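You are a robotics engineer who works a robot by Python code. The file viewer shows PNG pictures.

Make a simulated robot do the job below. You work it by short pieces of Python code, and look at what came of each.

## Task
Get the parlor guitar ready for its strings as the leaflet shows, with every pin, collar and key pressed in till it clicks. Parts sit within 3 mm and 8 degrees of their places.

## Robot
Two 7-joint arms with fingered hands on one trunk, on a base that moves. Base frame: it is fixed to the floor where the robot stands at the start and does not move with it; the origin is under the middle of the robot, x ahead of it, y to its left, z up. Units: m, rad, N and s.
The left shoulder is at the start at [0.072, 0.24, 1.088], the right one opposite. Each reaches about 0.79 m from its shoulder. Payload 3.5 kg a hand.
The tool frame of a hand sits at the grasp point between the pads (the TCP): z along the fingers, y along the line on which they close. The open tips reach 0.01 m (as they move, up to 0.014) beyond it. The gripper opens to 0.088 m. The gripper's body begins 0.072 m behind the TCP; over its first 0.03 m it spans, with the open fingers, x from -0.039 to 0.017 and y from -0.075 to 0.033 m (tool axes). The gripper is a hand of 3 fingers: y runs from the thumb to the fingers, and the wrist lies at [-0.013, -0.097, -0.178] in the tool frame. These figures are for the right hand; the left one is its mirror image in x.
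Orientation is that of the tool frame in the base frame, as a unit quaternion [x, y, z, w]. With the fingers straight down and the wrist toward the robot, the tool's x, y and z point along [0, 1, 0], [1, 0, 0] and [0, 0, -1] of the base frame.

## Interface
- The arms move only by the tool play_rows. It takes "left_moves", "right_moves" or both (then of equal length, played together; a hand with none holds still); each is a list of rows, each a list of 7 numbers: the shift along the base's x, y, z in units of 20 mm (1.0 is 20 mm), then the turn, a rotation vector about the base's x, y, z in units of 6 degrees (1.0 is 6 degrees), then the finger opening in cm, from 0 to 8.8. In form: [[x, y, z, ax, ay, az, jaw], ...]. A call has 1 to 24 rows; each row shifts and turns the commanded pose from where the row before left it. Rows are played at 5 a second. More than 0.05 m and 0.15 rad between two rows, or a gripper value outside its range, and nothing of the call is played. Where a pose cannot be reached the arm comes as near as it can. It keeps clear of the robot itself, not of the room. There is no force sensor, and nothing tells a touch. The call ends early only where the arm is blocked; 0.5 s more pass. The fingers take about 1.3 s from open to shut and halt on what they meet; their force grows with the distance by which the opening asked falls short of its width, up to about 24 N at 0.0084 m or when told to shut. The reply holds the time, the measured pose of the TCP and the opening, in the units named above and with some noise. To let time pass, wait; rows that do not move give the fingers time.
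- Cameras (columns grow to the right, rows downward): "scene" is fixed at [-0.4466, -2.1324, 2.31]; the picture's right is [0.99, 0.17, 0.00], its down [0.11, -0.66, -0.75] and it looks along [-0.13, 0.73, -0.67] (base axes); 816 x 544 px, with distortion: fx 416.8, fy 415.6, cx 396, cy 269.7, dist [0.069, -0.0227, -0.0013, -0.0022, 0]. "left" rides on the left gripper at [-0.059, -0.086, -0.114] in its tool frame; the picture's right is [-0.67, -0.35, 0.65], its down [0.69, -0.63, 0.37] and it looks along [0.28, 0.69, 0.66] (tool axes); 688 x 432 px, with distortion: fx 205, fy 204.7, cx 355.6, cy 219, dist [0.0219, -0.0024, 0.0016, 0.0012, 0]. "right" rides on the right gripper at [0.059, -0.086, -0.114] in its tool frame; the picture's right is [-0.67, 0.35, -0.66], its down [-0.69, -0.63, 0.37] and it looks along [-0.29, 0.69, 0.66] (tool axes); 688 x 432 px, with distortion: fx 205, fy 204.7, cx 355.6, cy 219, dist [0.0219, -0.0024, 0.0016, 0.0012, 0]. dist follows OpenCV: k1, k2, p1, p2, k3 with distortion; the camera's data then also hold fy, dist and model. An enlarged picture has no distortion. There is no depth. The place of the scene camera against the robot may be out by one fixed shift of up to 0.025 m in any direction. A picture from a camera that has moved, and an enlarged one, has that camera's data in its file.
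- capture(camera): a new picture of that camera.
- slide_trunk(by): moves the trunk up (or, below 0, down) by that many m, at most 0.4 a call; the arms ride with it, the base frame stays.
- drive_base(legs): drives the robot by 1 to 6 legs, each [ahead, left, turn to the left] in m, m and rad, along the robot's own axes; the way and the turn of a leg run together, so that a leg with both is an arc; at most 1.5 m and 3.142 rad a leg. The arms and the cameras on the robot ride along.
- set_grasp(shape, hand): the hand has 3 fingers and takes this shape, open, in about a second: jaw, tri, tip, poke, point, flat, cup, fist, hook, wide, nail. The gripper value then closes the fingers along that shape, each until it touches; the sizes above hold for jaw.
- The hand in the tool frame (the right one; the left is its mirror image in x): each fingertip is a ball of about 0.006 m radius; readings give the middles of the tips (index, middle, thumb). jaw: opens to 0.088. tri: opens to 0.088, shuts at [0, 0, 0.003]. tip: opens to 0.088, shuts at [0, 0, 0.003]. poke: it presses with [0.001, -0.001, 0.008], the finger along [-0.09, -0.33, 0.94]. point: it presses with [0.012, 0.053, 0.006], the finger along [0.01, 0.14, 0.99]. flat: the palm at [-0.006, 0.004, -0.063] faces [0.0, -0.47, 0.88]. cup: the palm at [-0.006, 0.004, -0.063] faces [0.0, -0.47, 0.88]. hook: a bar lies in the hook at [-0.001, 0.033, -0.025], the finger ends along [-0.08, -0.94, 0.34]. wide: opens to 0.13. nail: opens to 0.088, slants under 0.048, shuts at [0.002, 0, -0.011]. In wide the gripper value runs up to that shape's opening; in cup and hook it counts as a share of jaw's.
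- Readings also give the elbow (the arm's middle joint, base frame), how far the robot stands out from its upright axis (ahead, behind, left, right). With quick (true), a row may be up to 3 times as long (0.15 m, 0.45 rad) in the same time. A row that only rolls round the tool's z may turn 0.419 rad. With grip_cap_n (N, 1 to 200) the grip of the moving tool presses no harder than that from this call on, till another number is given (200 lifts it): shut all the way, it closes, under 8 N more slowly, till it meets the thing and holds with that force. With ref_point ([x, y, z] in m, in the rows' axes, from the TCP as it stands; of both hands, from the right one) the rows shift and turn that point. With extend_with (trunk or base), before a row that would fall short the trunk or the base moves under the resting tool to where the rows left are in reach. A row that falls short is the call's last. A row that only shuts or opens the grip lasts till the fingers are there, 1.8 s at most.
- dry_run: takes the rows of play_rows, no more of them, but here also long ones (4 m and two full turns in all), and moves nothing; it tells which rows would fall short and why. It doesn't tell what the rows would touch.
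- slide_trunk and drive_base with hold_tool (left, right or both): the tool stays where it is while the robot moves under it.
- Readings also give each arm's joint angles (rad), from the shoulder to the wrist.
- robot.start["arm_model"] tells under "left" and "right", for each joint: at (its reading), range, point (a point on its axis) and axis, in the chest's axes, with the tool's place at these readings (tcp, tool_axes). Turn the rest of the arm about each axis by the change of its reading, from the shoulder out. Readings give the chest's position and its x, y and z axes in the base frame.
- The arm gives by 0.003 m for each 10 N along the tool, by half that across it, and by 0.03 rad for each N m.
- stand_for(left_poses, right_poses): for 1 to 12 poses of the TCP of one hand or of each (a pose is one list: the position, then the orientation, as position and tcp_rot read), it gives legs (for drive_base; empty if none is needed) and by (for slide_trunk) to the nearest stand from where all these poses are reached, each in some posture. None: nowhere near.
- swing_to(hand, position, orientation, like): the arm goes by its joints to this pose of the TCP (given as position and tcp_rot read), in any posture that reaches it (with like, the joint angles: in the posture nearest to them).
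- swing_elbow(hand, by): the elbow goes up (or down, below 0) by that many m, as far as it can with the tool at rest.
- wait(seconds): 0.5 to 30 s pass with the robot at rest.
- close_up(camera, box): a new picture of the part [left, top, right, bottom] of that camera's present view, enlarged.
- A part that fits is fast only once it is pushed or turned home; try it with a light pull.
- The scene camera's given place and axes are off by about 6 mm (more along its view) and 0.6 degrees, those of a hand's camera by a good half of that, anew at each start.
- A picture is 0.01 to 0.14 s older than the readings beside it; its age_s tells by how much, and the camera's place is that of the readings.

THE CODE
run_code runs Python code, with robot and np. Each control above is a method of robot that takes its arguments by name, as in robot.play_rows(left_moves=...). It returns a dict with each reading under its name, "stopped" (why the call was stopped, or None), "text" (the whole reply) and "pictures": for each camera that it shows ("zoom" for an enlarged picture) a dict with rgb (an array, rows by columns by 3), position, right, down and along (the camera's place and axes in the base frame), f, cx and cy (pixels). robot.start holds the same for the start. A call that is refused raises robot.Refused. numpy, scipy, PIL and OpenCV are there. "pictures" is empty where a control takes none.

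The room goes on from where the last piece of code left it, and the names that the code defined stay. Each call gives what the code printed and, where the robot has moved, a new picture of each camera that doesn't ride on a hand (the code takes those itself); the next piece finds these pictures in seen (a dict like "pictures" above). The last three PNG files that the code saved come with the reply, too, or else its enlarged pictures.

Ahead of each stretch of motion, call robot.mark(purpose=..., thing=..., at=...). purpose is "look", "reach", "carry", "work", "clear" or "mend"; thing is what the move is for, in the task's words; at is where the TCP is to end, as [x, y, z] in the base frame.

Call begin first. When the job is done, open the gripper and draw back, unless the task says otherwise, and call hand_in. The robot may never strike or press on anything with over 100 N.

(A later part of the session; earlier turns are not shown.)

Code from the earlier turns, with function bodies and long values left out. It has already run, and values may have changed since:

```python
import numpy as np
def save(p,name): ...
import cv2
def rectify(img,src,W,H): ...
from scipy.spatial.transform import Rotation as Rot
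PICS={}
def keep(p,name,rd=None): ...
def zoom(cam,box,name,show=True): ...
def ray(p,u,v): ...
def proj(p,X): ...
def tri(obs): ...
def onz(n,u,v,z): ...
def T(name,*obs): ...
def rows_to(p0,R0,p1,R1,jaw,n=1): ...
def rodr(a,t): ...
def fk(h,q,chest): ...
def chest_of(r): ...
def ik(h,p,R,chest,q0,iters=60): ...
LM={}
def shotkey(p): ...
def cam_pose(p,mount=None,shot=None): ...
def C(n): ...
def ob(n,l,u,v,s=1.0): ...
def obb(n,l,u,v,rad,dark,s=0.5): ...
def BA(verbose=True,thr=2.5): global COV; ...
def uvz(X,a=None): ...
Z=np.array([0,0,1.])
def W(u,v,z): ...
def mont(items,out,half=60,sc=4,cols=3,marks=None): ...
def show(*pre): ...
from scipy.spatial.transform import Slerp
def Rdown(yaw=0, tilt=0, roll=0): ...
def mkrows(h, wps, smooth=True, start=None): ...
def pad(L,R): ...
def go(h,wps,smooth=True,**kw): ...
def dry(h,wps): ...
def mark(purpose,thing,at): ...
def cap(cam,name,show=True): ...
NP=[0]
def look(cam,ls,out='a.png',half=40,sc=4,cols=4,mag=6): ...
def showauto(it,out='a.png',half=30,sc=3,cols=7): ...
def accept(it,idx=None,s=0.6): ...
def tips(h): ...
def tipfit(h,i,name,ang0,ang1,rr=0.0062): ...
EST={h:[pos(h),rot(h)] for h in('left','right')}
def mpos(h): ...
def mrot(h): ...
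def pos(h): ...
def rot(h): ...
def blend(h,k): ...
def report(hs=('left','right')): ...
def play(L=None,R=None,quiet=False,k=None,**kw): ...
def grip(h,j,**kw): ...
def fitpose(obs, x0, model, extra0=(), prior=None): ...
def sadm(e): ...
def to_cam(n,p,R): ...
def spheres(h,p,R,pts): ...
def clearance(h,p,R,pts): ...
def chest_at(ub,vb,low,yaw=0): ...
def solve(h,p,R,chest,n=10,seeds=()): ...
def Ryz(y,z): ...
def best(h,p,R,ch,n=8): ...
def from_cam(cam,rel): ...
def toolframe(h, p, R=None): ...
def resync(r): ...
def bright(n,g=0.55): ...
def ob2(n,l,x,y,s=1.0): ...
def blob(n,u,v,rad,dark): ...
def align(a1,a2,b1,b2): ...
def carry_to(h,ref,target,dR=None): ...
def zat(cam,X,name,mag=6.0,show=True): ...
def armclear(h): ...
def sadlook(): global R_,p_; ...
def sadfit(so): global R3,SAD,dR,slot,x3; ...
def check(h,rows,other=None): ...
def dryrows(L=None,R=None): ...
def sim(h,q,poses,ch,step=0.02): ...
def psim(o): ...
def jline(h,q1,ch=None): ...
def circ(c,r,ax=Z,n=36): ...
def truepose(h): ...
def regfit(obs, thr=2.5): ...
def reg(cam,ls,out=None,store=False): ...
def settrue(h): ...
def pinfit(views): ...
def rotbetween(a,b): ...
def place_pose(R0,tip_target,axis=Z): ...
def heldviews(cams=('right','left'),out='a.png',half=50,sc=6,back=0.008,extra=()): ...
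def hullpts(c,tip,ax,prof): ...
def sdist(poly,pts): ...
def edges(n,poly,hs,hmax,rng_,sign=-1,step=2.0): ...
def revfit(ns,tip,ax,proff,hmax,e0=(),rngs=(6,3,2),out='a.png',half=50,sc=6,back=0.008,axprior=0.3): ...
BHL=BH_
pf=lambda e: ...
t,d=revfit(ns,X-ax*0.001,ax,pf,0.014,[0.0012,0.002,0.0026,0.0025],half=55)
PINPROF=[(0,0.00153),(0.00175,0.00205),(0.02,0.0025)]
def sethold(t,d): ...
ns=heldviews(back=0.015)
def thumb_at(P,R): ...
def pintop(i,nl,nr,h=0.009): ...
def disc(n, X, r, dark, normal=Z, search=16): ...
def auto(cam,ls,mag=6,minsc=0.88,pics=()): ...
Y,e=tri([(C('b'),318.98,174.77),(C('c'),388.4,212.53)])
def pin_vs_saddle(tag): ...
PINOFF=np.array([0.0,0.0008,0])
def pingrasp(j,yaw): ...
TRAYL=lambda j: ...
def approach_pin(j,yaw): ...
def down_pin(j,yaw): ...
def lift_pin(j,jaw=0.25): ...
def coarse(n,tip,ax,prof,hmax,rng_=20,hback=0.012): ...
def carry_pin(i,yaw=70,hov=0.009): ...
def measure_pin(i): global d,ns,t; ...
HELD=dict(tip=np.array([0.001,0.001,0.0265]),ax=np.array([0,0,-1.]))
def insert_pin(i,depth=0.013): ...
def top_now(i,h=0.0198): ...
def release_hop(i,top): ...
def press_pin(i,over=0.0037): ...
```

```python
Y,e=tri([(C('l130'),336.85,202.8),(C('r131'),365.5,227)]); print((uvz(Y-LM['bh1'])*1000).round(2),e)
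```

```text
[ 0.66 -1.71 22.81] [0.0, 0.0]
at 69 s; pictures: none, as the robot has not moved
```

```python
mark('work','pin',pos('right')+Z*0.018)
go('right',[dict(d=Z*0.001,jaw=1.8,n=2),dict(d=Z*0.016,R=Rdown(72),n=2)],k=0)
top=top_now(1,0.021); zat('right',LM['bh1'],'c',6)
```

```text
right meas [710.2 486.1 936. ] est [711.8 485.6 937.2] drot [0.28 0.17 0.17] open 0.0198 elbow [0.61  0.119 1.178] q [2.033, 0.367, -1.592, 1.386, 1.976, -0.792, 0.396] t 71.6
reg left ['bh2', 'bh3', 'bp0'] max px 0.5 dropped [] [-0.3  0.1  0.1] [-0.01 -0.   -0.01]
left (np.float64(340.09883776307106), np.float64(204.28445047140121), 0.8692681789398193)
reg right ['bp0'] max px 0.0 dropped [] [ 0.5 -0.1  0.1] [ 0.    0.02 -0.  ]
right (np.float64(352.28733921051025), np.float64(233.35733392834663), 0.9581778049468994)
top rel hole [ 1.16 -2.19 22.66] [0.1, 0.1]
at 72 s; pictures: scene, a.png, c.png
```

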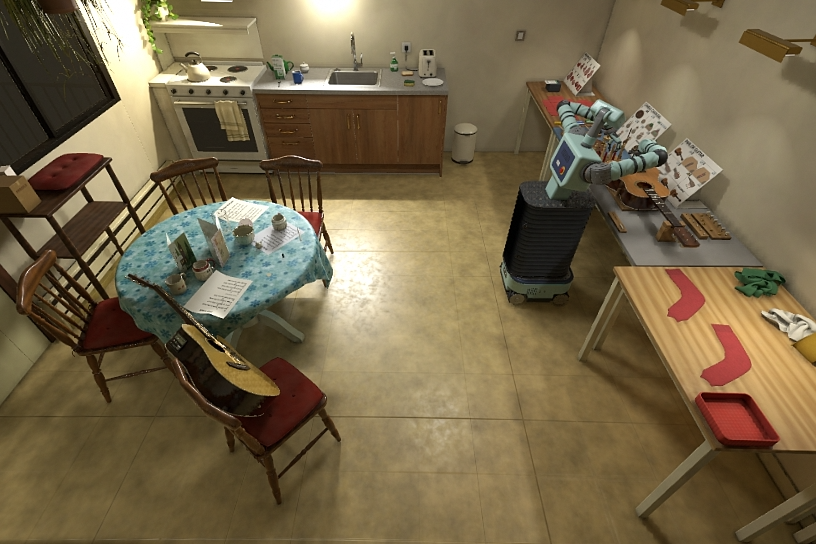

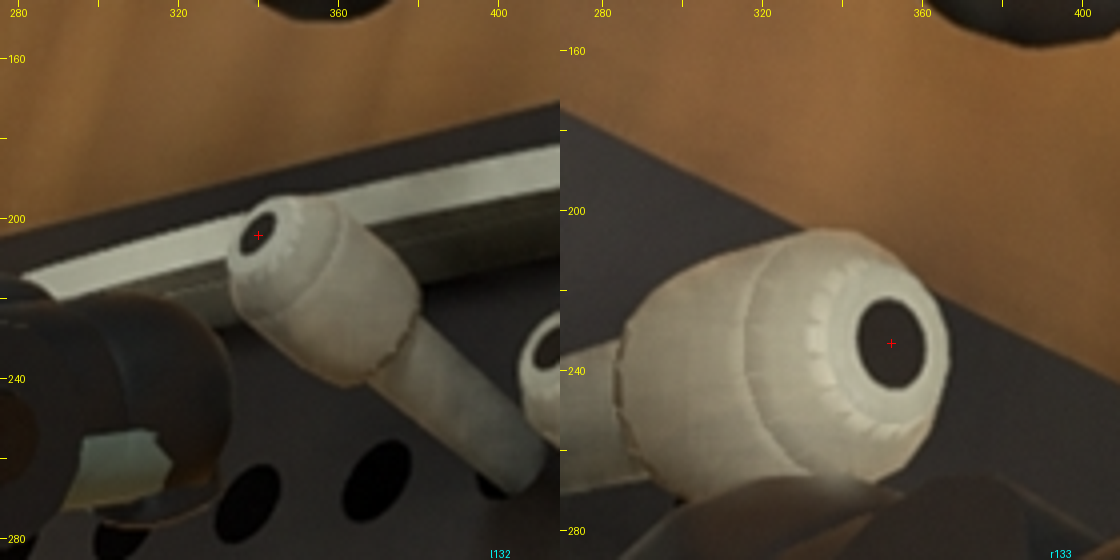

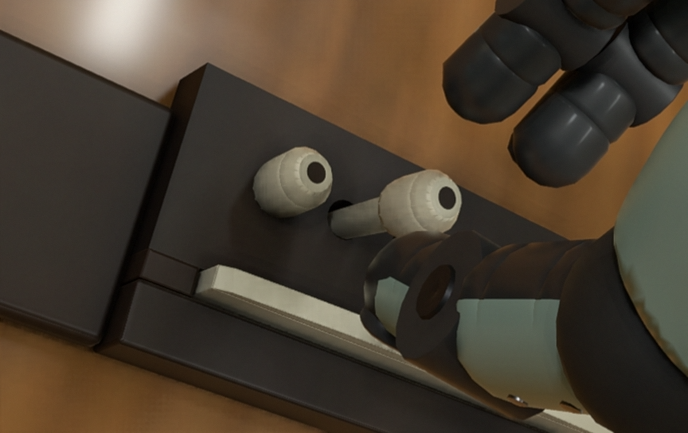

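```python
def press_pin(i,top,over=0.0037):
    R=rot('right'); hole=LM[f'bh{i}']; home=hole+Z*0.0097; settrue('right')
    mark('work','pin',thumb_at(home,R))
    mid=np.r_[hole[:2]*0.8+top[:2]*0.2,top[2]-0.0025]
    go('right',[dict(p=thumb_at(top+Z*0.0025,R),R=R,n=2),dict(p=thumb_at(top-Z*0.0005,R),n=1),dict(p=thumb_at(mid,R),n=1),dict(p=thumb_at(home+Z*0.002,R),v=0.0045),dict(p=thumb_at(home-Z*over,R),n=2)],k=0)
    zat('left',hole,'b',6); zat('right',hole,'c',6); print('TCP over pressed-home height',round((mpos('right')-thumb_at(home,R))[2]*1000,1))
press_pin(1,top)
```

```text
right meas [716.4 507.2 923.3] est [718.2 504.9 918.7] drot [ 0.08 -0.14  0.05] open 0.0178 elbow [0.608 0.144 1.166] q [2.016, 0.274, -1.602, 1.258, 2.002, -0.791, 0.344] t 73.7
TCP over pressed-home height 0.9
at 74 s; pictures: scene, b.png, c.png
```

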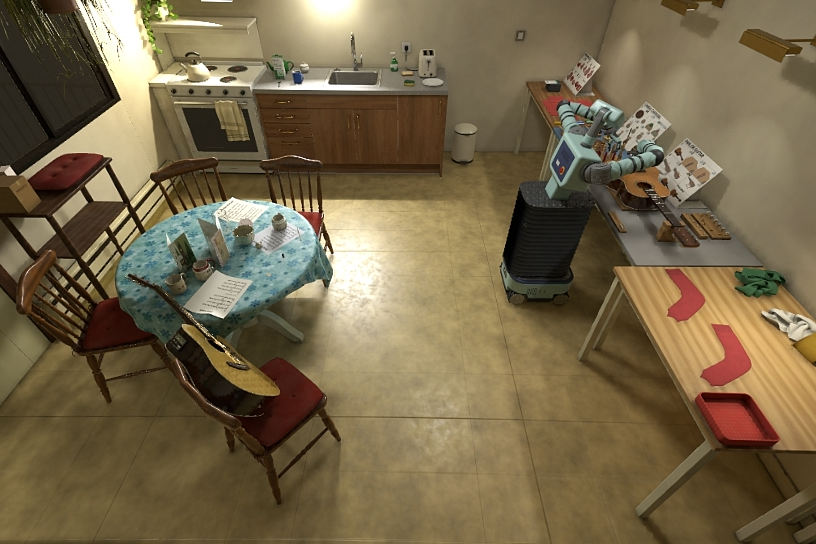

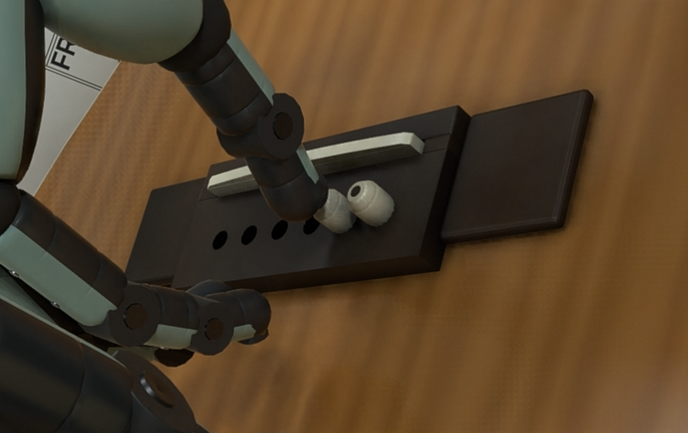

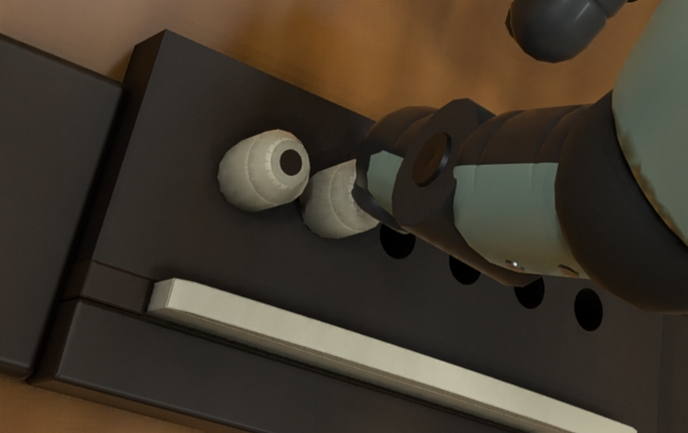

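```python
def seated(i):
    NP[0]+=1;n=f'l{NP[0]}';zat('left',LM['bh2']+Z*0.005,n,6,False)
    it=auto('left',BHL[i+1:]+['bp0'],pics=[n]); regfit([(a,l,b) for a,l,b,uv in it]); c=C(n); save(PICS[n],'d.png')
    for k in range(i+1):
        X=LM[f'bh{k}']+Z*0.0097; b=disc(n,X,0.00155,True)
        if b:
            o,dd=ray(c,*b[:2]); s=np.linalg.lstsq(np.stack([dd,-Z],1),LM[f'bh{k}']-o,rcond=None)[0]; miss=np.linalg.norm(o+s[0]*dd-LM[f'bh{k}']-s[1]*Z)
            print(f'pin {k}: top {s[1]*1000:.2f} mm over the bridge, aside {miss*1000:.2f}, score {b[2]:.2f}')
            if k>0 and abs(s[1]-0.0097)<0.0006: LM[f'bp{k}']=o+s[0]*dd
def approach_pin(j,yaw):
    g,R=pingrasp(j,yaw); a=pos('right'); sl=Slerp([0,1],Rot.concatenate([rot('right'),R]))
    Rr=mkrows('right',[dict(p=np.r_[a[:2],0.94],jaw=1.8,v=0.022),dict(p=np.r_[a[:2]*0.8+g[:2]*0.2,0.965],R=sl(0.25)),dict(p=np.r_[a[:2]*0.12+g[:2]*0.88,0.945],R=sl(0.9)),dict(p=g+Z*0.05,R=R),dict(p=g+Z*0.022,v=0.028),dict(p=g+Z*0.013,n=3)])
    check('right',Rr)
    if dryrows(R=Rr):
        mark('reach','pin',g); play(R=Rr,k=0); e=pos('right'); reg('right',TRAYL(j)); settrue('right'); print('off',(uvz(pos('right')-g)*1000).round(1)); EST['right'][0]=0.75*pos('right')+0.25*e; return True
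if approach_pin(2,15):
    seated(1)
    off=down_pin(2,15)
    zat('right',LM['pin2'],'a',6)
```

```text
right 22 rows; least clearance (0.043, 'thumb/trays', 21) ik err 0.0001 end elbow [ 0.58 -0.08  1.12] q [ 1.69  0.95 -1.84  1.09  1.92 -0.57  0.4 ]
every row is in reach
right meas [926.6  37.1 829.7] est [927.3  36.1 827.8] drot [ 0.09 -0.08 -0.17] open 0.0173 elbow [ 0.583 -0.082  1.125] q [1.714, 0.981, -1.862, 1.154, 1.871, -0.559, 0.468] t 78.5
reg right ['pin2', 'pin3', 'pin4', 'pin5'] max px 1.2 dropped [] [-1.3  0.8  0.5] [ 0.04 -0.08 -0.02]
off [-1.4  1.3 13.4]
reg left ['bh3', 'bh4', 'bh5', 'bp0'] max px 1.1 dropped [] [0.3 0.  0. ] [-0.04  0.05 -0.02]
pin 0: top 9.65 mm over the bridge, aside 0.03, score 0.93
pin 1: top 9.63 mm over the bridge, aside 0.13, score 0.94
right meas [927.8  34.3 816.1] est [927.3  36.1 814.8] drot [-0.56 -0.11 -0.17] open 0.0173 elbow [ 0.583 -0.08   1.117] q [1.688, 0.96, -1.857, 1.122, 1.864, -0.548, 0.454] t 79.6
reg right ['pin2', 'pin4', 'pin5'] max px 1.4 dropped [] [-0.  -0.1  0.9] [ 0.07 -0.03 -0.1 ]
pin top in tool frame [ 1.9  0.  -2. ]
at 80 s; pictures: scene, d.png, a.png
```

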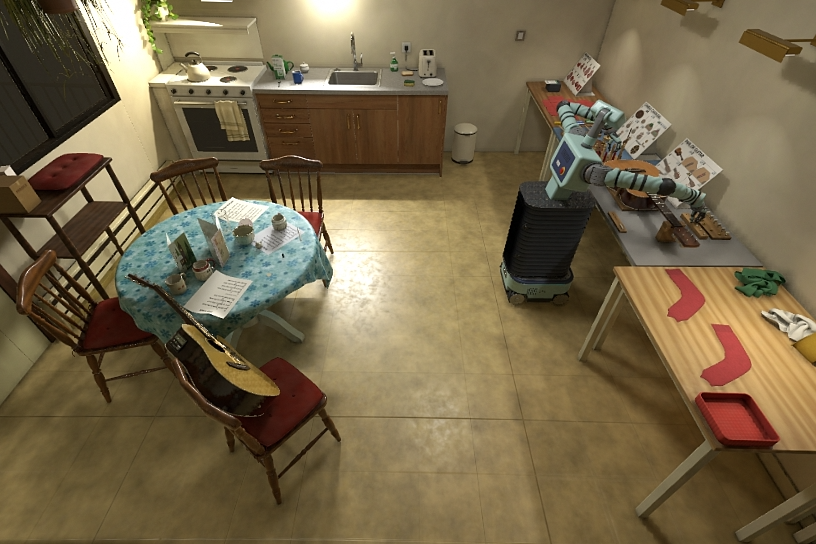

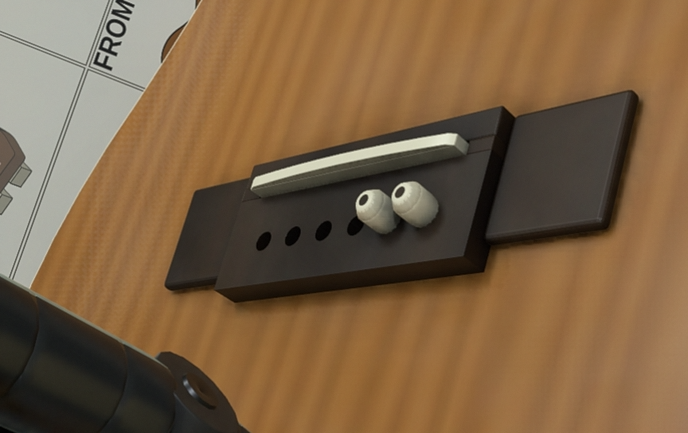

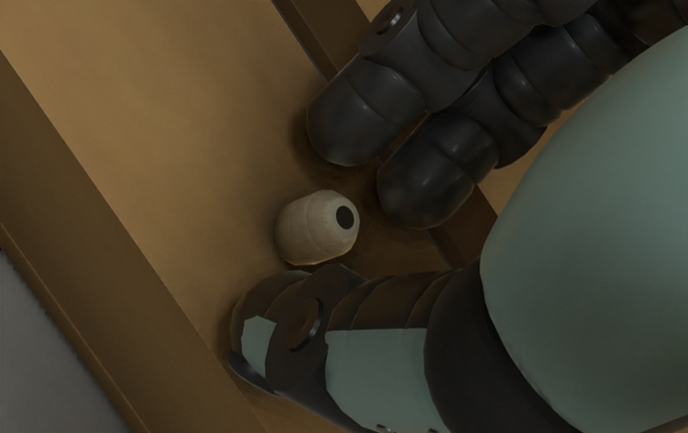

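```python
def centre_pin(j,off):
    e=off-np.r_[PINOFF[:2],-0.0026]
    if abs(e[0])>0.001 or abs(e[1])>0.0018 or e[2]>0.001:
        go('right',[dict(d=rot('right').apply([e[0]*0.8,e[1]*0.6,max(0,e[2])*0.7]),n=1)],k=0)
        reg('right',TRAYL(j)); tp,tR=truepose('right'); off=tR.inv().apply(LM[f'pin{j}']-tp); print('pin top in tool frame',(off*1000).round(1))
    return off
off=centre_pin(2,off)
lift_pin(2,0.2)
```

```text
right meas [927.6  35.  816.1] est [926.5  37.4 814.4] drot [-0.64 -0.2  -0.08] open 0.0179 elbow [ 0.583 -0.08   1.117] q [1.691, 0.96, -1.861, 1.127, 1.857, -0.546, 0.461] t 80.0
reg right ['pin2', 'pin4', 'pin5'] max px 1.5 dropped [] [-0.4  1.2  0.7] [ 0.04 -0.05 -0.04]
pin top in tool frame [ 1.6  1.2 -2.8]
right meas [926.7  35.6 816.1] est [926.5  37.4 814.4] drot [-0.65 -0.03 -0.08] open 0.0053 elbow [ 0.583 -0.08   1.117] q [1.691, 0.96, -1.861, 1.127, 1.859, -0.55, 0.461] t 80.9
[[0.0052, 0.007, 0.0033], [-0.0093, 0.0073, 0.0021], [-0.0012, -0.0111, 0.0034]]
right meas [927.5  36.3 850. ] est [926.5  37.4 849.4] drot [-0.56 -0.11 -0.17] open 0.0047 elbow [ 0.579 -0.086  1.14 ] q [1.754, 0.997, -1.871, 1.168, 1.899, -0.599, 0.471] t 82.6
[[0.005, 0.0049, 0.0015], [-0.0096, 0.0045, 0.0022], [-0.0011, -0.0066, 0.0027]]
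at 83 s; pictures: scene, a.png, b.png, c.png
```

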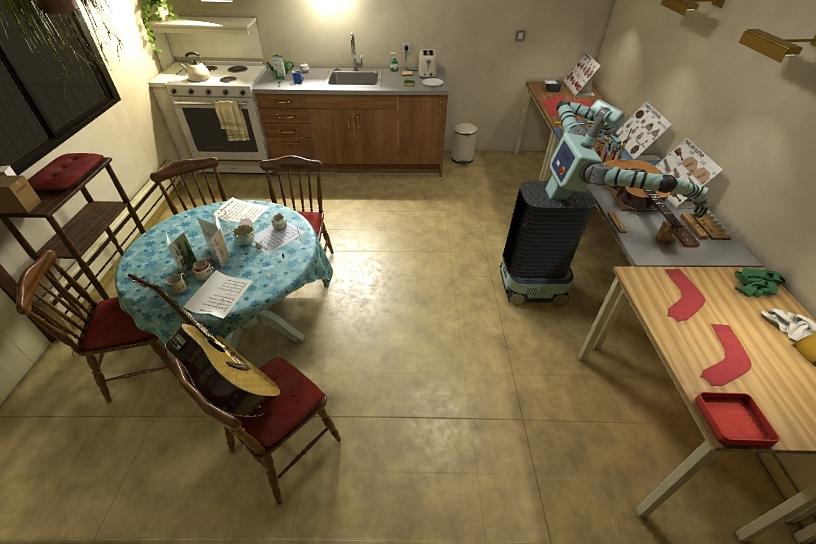

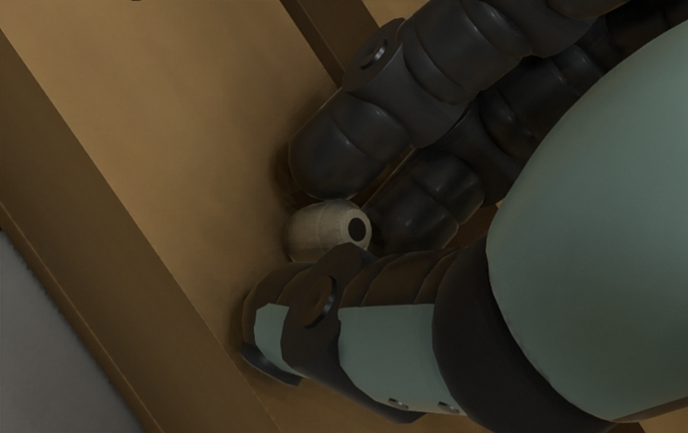

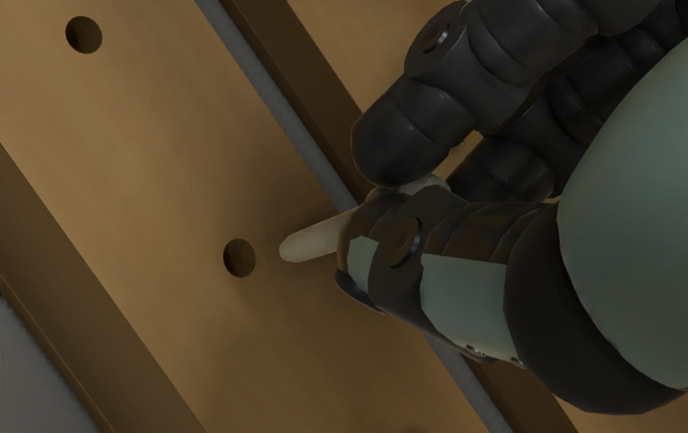

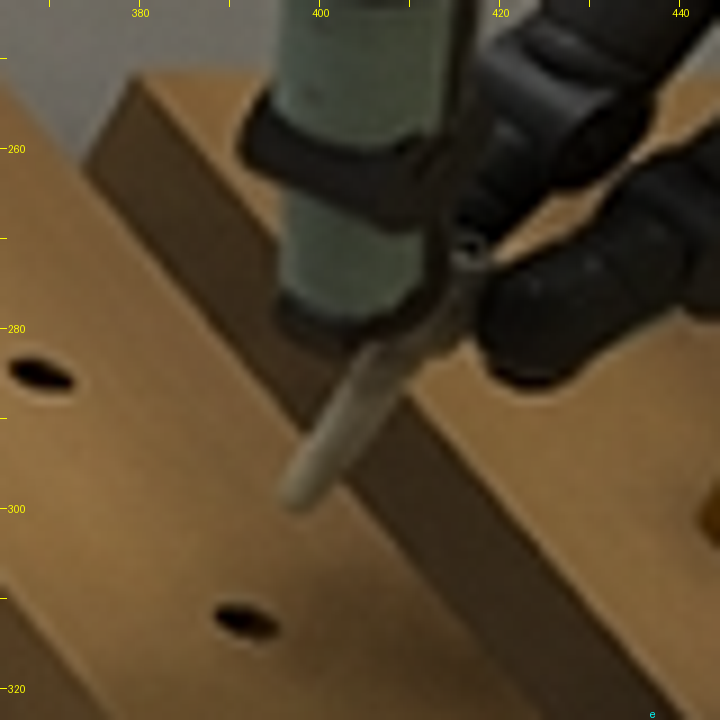

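```python
HELD=dict(tip=np.array([0.001,0.003,0.027]),ax=np.array([0,0,-1.]))
if carry_pin(2,hov=0.008): measure_pin(2); save(PICS[ns[1]],'c.png')
```

```text
right 20 rows; least clearance (0.059, 'thumb/bridge', 19) ik err 0.0001 end elbow [0.61 0.13 1.18] q [ 2.06  0.34 -1.63  1.31  2.03 -0.78  0.37]
every row is in reach
right meas [723.7 487.  941.6] est [723.4 486.5 940.5] drot [ 0.05 -0.25 -0.25] open 0.0037 elbow [0.608 0.127 1.187] q [2.082, 0.358, -1.641, 1.346, 2.03, -0.77, 0.386] t 87.7
['r153', 'l154']
reg right ['bh2', 'bp0', 'bp1'] max px 1.1 dropped [] [-1.3 -1.1  0.9] [ 0.07 -0.05  0.01]
reg left ['bh3', 'bh4', 'bh5', 'bp0', 'bp1'] max px 1.0 dropped [] [ 0.  -0.3 -0. ] [-0.01  0.02 -0.02]
coarse [0.6, 0.6]
edge fit: n [82, 69] median res 0.17 extra []
tip rel hole [ 1.91 -1.85  8.86] axis [0.055 0.036 0.998]
{'tip': array([-0.0028,  0.0003,  0.0262]), 'ax': array([-0.0417,  0.0557, -0.9976])}
at 88 s; pictures: scene, a.png, c.png
```

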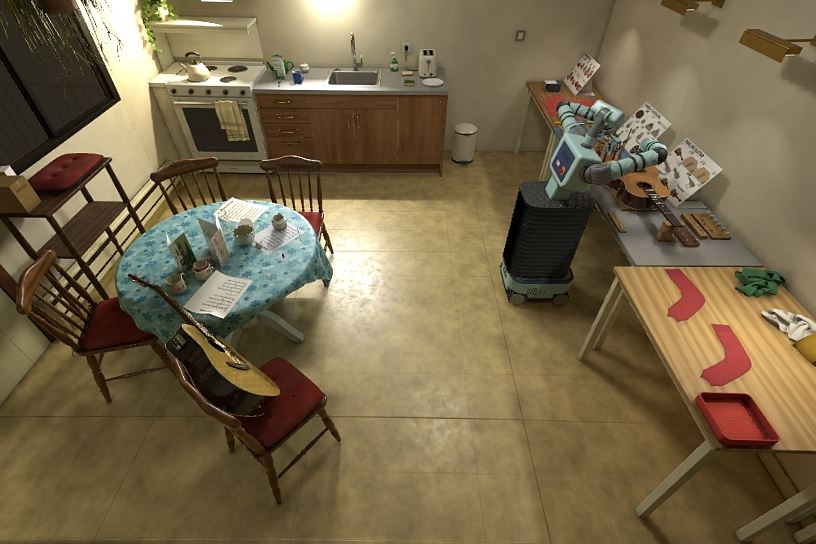

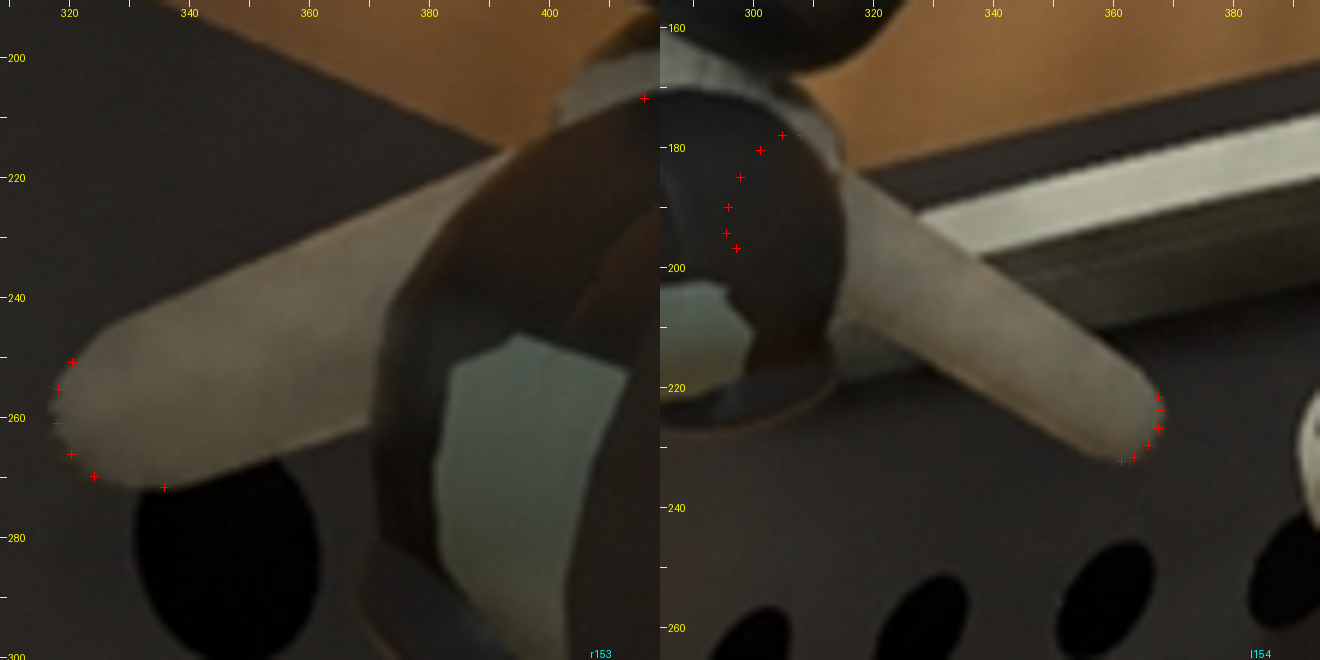

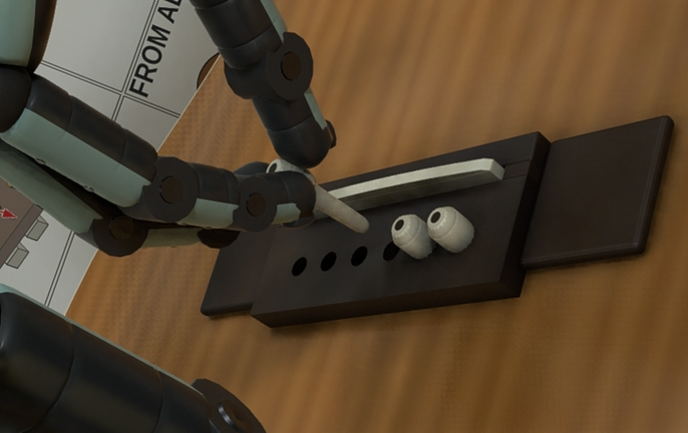

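```python
def to_mouth(i):
    p,R=place_pose(rot('right'),LM[f'bh{i}']+Z*0.0015)
    mark('carry','pin',p-Z*0.011)
    go('right',[dict(p=p+Z*0.002,R=R,n=2),dict(p=p,n=1)],smooth=False,k=0); measure_pin(i)
    e=t-LM[f'bh{i}']; return np.linalg.norm(e[:2])
def push_in(i,depth=0.0105):
    e=t-LM[f'bh{i}']; a=pos('right')-np.r_[e[:2]*0.8,0]; zt=a[2]-e[2]-depth
    go('right',[dict(p=a-Z*max(0,e[2]-0.0008),n=1),dict(p=np.r_[a[:2],zt],v=0.004)],smooth=False,k=0)
    zat('left',LM[f'bh{i}'],'b',6); zat('right',LM[f'bh{i}'],'c',6)
e=to_mouth(2)
if e<0.0022: push_in(2)
```

```text
right meas [721.3 487.5 934.1] est [719.2 489.3 933. ] drot [-0.24 -0.12  0.16] open 0.0037 elbow [0.606 0.119 1.195] q [2.103, 0.375, -1.695, 1.422, 1.88, -0.654, 0.476] t 88.5
['r155', 'l156']
reg right ['bp0', 'bp1'] max px 0.8 dropped [] [0.5 1.2 0.1] [-0.02  0.01 -0.02]
reg left ['bh3', 'bh4', 'bh5', 'bp0', 'bp1'] max px 0.6 dropped [] [ 0.1 -0.4 -0. ] [ 0.01  0.02 -0.01]
coarse [0.1, 0.1]
edge fit: n [81, 66] median res 0.2 extra []
tip rel hole [ 1.14 -1.12  2.  ] axis [-0.011  0.003  1.   ]
{'tip': array([-0.0002,  0.0012,  0.0267]), 'ax': array([-0.0343,  0.0513, -0.9981])}
right meas [719.8 487.2 921.2] est [721.4 487.5 921.5] drot [-0.2   0.08  0.  ] open 0.0037 elbow [0.61  0.122 1.189] q [2.087, 0.363, -1.712, 1.426, 1.841, -0.63, 0.497] t 89.8
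at 90 s; pictures: scene, a.png, b.png, c.png
```

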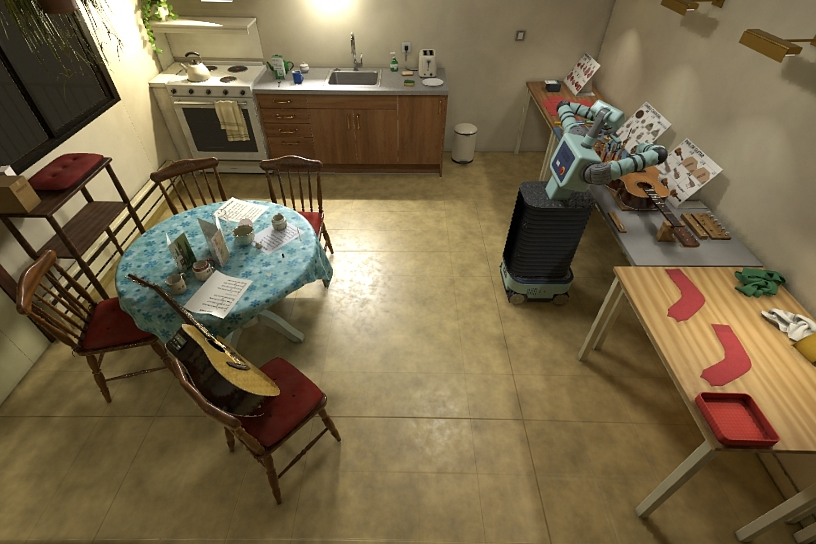

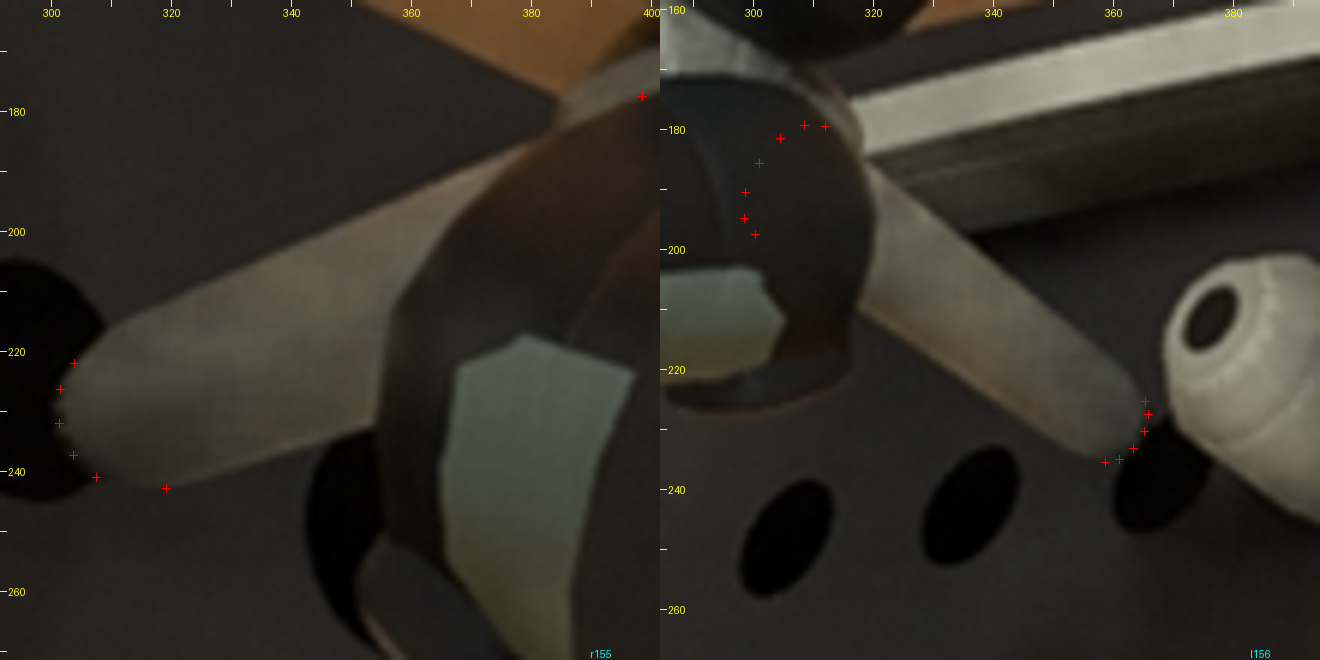

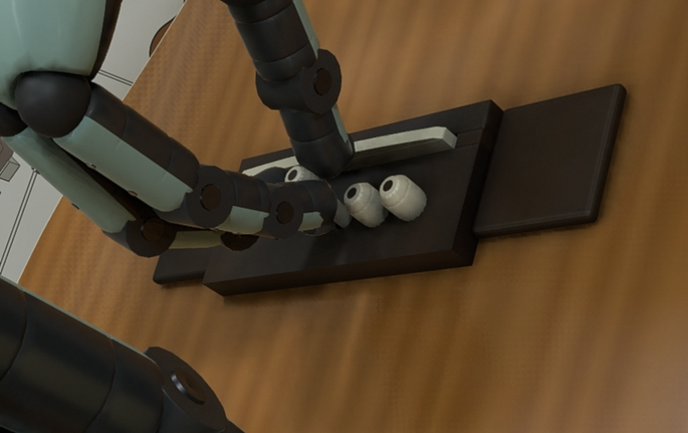

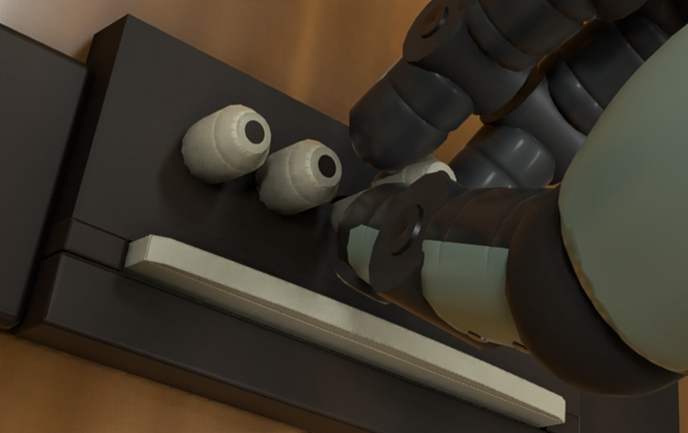

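```python
def release_pin(i):
    mark('work','pin',pos('right')+Z*0.016)
    go('right',[dict(d=Z*0.001,jaw=1.8,n=2),dict(d=Z*0.014,R=Rdown(72),n=2)],k=0)
    return top_now(i,0.0205)
top=release_pin(2)
if top is not None: press_pin(2,top)
```

```text
right meas [720.4 487.3 936.1] est [721.4 487.5 936.5] drot [ 0.22 -0.05  0.17] open 0.0181 elbow [0.611 0.121 1.176] q [2.051, 0.356, -1.616, 1.344, 2.039, -0.78, 0.333] t 92.0
reg left ['bh3', 'bp0', 'bp1'] max px 0.5 dropped [] [-0.  -0.2 -0. ] [ 0.01  0.01 -0.01]
left (np.float64(347.74591809511185), np.float64(216.74444794654846), 0.9224265217781067)
reg right ['bp0', 'bp1'] max px 0.7 dropped [] [-0.2  1.   0. ] [-0.02 -0.01 -0.01]
right (np.float64(340.31035685539246), np.float64(215.47322568297386), 0.9516608119010925)
top rel hole [-0.1  -0.69 19.57] [0.0, 0.0]
right meas [728.7 506.  923. ] est [729.6 504.8 918.8] drot [-0.39  0.33  0.05] open 0.0166 elbow [0.607 0.144 1.157] q [2.016, 0.264, -1.595, 1.203, 2.063, -0.822, 0.279] t 94.2
TCP over pressed-home height 0.5
at 94 s; pictures: scene, a.png, b.png, c.png
```

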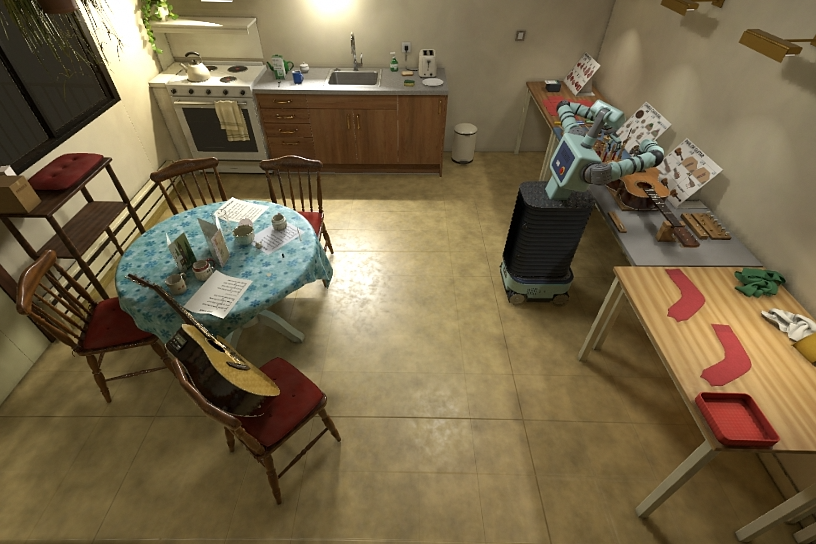

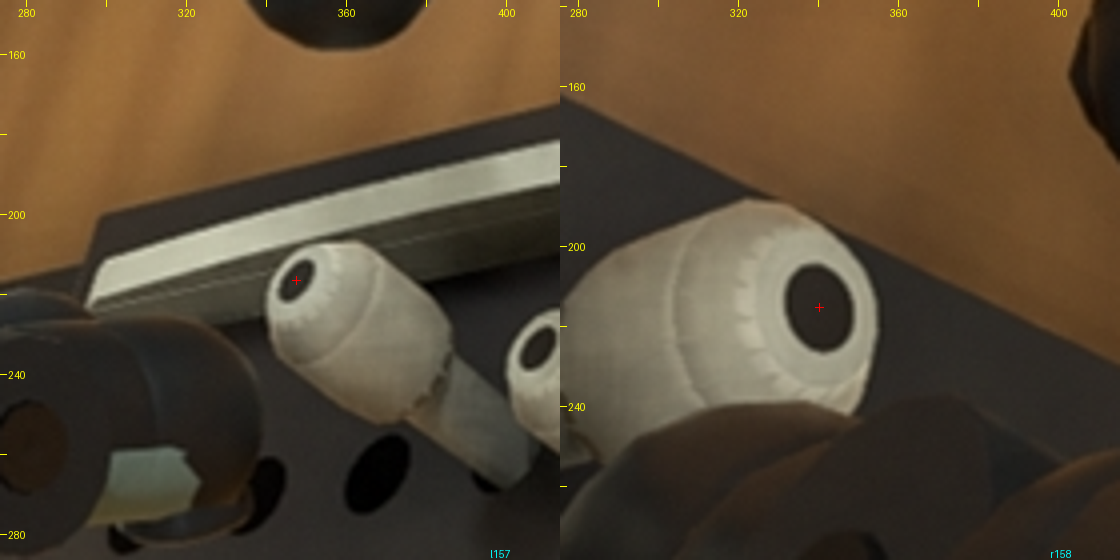

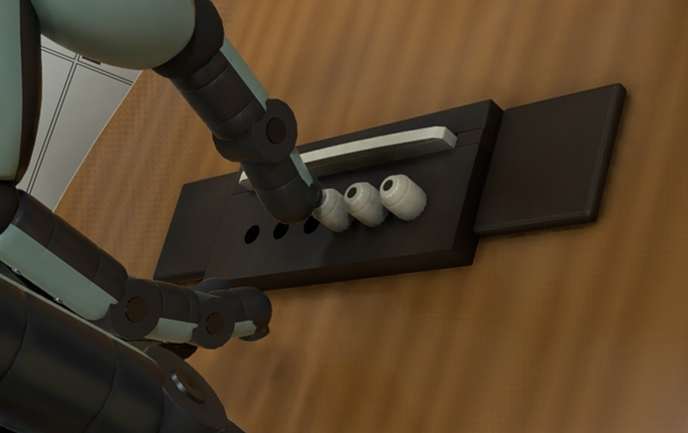

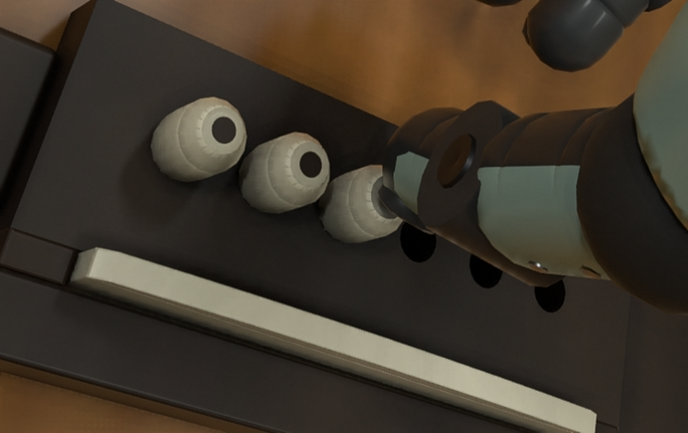

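```python
THUMB=np.array([0.0010,-0.0152,0.0073])
def approach_pin(j,yaw):
    g,R=pingrasp(j,yaw); a=pos('right'); sl=Slerp([0,1],Rot.concatenate([rot('right'),R]))
    Rr=mkrows('right',[dict(p=np.r_[a[:2],0.94],jaw=1.8,v=0.022),dict(p=np.r_[a[:2]*0.8+g[:2]*0.2,0.965],R=sl(0.25)),dict(p=np.r_[a[:2]*0.12+g[:2]*0.88,0.945],R=sl(0.9)),dict(p=g+Z*0.05,R=R),dict(p=g+Z*0.022,v=0.028),dict(p=g+Z*0.013,n=2)])
    check('right',Rr)
    if dryrows(R=Rr):
        mark('reach','pin',g); play(R=Rr,k=0); e=pos('right'); eR=rot('right'); reg('right',TRAYL(j)); settrue('right'); print('off',(uvz(pos('right')-g)*1000).round(1)); EST['right']=[0.55*pos('right')+0.45*e,eR]; return True
def fetch_pin(j,yaw):
    if not approach_pin(j,yaw): return False
    seated(j-1)
    off=centre_pin(j,down_pin(j,yaw))
    if abs(off[0])>0.0022 or off[2]>-0.0015: zat('right',LM[f'pin{j}'],'a',6); print('not centred'); return False
    lift_pin(j,0.2); return True
fetch_pin(3,8)
```

```text
right 21 rows; least clearance (0.043, 'thumb/trays', 20) ik err 0.0001 end elbow [ 0.58 -0.09  1.13] q [ 1.72  1.   -1.93  1.1   1.91 -0.54  0.51]
every row is in reach
right meas [926.1  -2.7 827.8] est [927.1  -3.9 827.9] drot [-0.24  0.25 -0.01] open 0.0178 elbow [ 0.578 -0.085  1.133] q [1.74, 1.002, -1.97, 1.131, 1.89, -0.522, 0.541] t 99.3
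reg right ['pin3', 'pin5'] max px 0.7 dropped [] [0.3 0.3 0.5] [ 0.03  0.01 -0.11]
off [-0.5  0.6 12.8]
reg left ['bh4', 'bh5', 'bp0'] max px 1.0 dropped [] [-0.9 -0.5 -0.1] [-0.01 -0.03 -0.04]
pin 0: top 9.64 mm over the bridge, aside 0.05, score 0.94
pin 1: top 9.58 mm over the bridge, aside 0.00, score 0.94
pin 2: top 9.70 mm over the bridge, aside 0.13, score 0.93
right meas [926.2  -1.5 816.9] est [927.1  -3.9 814.9] drot [-0.08  0.08 -0.01] open 0.0178 elbow [ 0.58  -0.083  1.127] q [1.714, 0.984, -1.963, 1.108, 1.881, -0.504, 0.536] t 100.1
reg right ['pin3', 'pin5'] max px 0.7 dropped [] [ 0.   0.8 -0.6] [-0.01  0.01 -0.12]
pin top in tool frame [-2.   2.2 -0.6]
right meas [926.6  -2.  816.5] est [928.1  -5.3 813.4] drot [-0.16  0.    0.09] open 0.0179 elbow [ 0.579 -0.084  1.125] q [1.707, 0.983, -1.955, 1.1, 1.888, -0.504, 0.52] t 100.8
reg right ['pin3', 'pin5'] max px 0.7 dropped [] [-1.4  0.6 -0. ] [ 0.01 -0.03 -0.11]
pin top in tool frame [-2.5  1.9 -2.3]
not centred
at 101 s; pictures: scene, d.png, a.png
```

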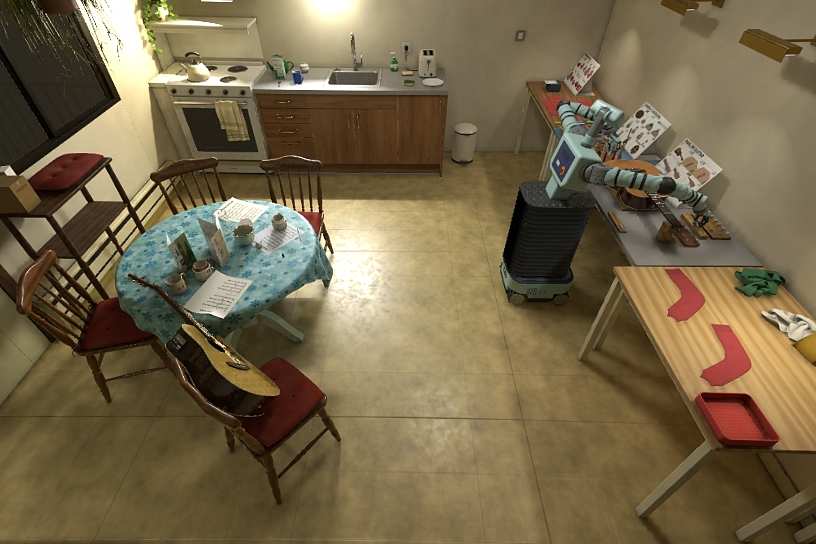

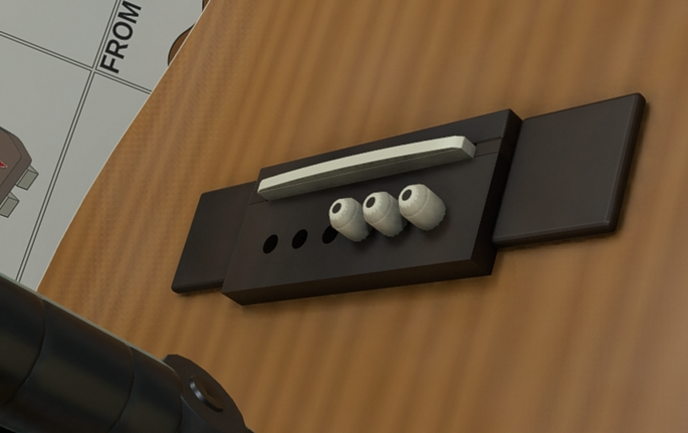

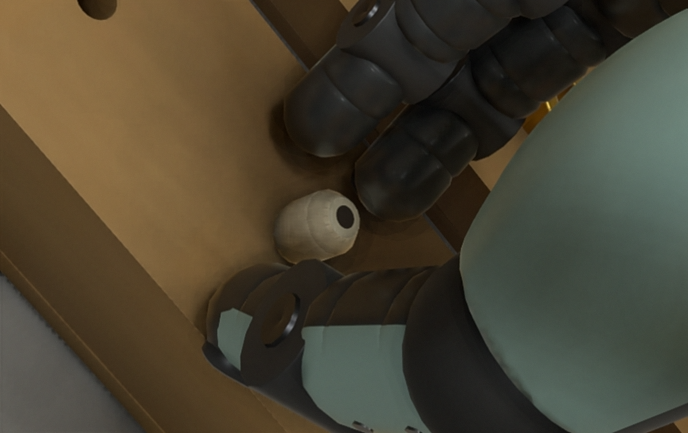

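```python
go('right',[dict(d=rot('right').apply([-0.0012,0.0003,-0.0008]),n=1)],k=0)
reg('right',TRAYL(3)); tp,tR=truepose('right'); off=tR.inv().apply(LM['pin3']-tp); print('pin top in tool frame',(off*1000).round(1))
if abs(off[0])<0.002: lift_pin(3,0.2)
```

```text
right meas [927.6  -3.3 816.4] est [928.6  -6.5 814.2] drot [ 0.    0.16 -0.01] open 0.0192 elbow [ 0.58  -0.087  1.125] q [1.705, 0.984, -1.951, 1.096, 1.895, -0.51, 0.515] t 101.4
reg right ['pin3', 'pin5'] max px 0.6 dropped [] [-1.4  1.3  0.6] [ 0.01 -0.04 -0.08]
pin top in tool frame [-0.4  1.1 -3.1]
right meas [927.5  -3.7 816.3] est [928.6  -6.5 814.2] drot [ 0.    0.16 -0.01] open 0.0054 elbow [ 0.58  -0.087  1.125] q [1.703, 0.984, -1.95, 1.094, 1.899, -0.511, 0.511] t 102.3
[[0.0051, 0.0083, 0.0025], [-0.009, 0.0059, 0.0027], [-0.0007, -0.0078, 0.0015]]
right meas [928.5  -4.6 850.3] est [928.6  -6.5 849.2] drot [-0.08  0.08 -0.01] open 0.0038 elbow [ 0.575 -0.094  1.143] q [1.761, 1.031, -1.93, 1.14, 1.913, -0.583, 0.529] t 104.0
[[0.005, 0.0067, 0.0034], [-0.009, 0.0059, 0.0027], [0.0002, -0.0072, 0.002]]
at 104 s; pictures: scene, a.png, b.png, c.png
```

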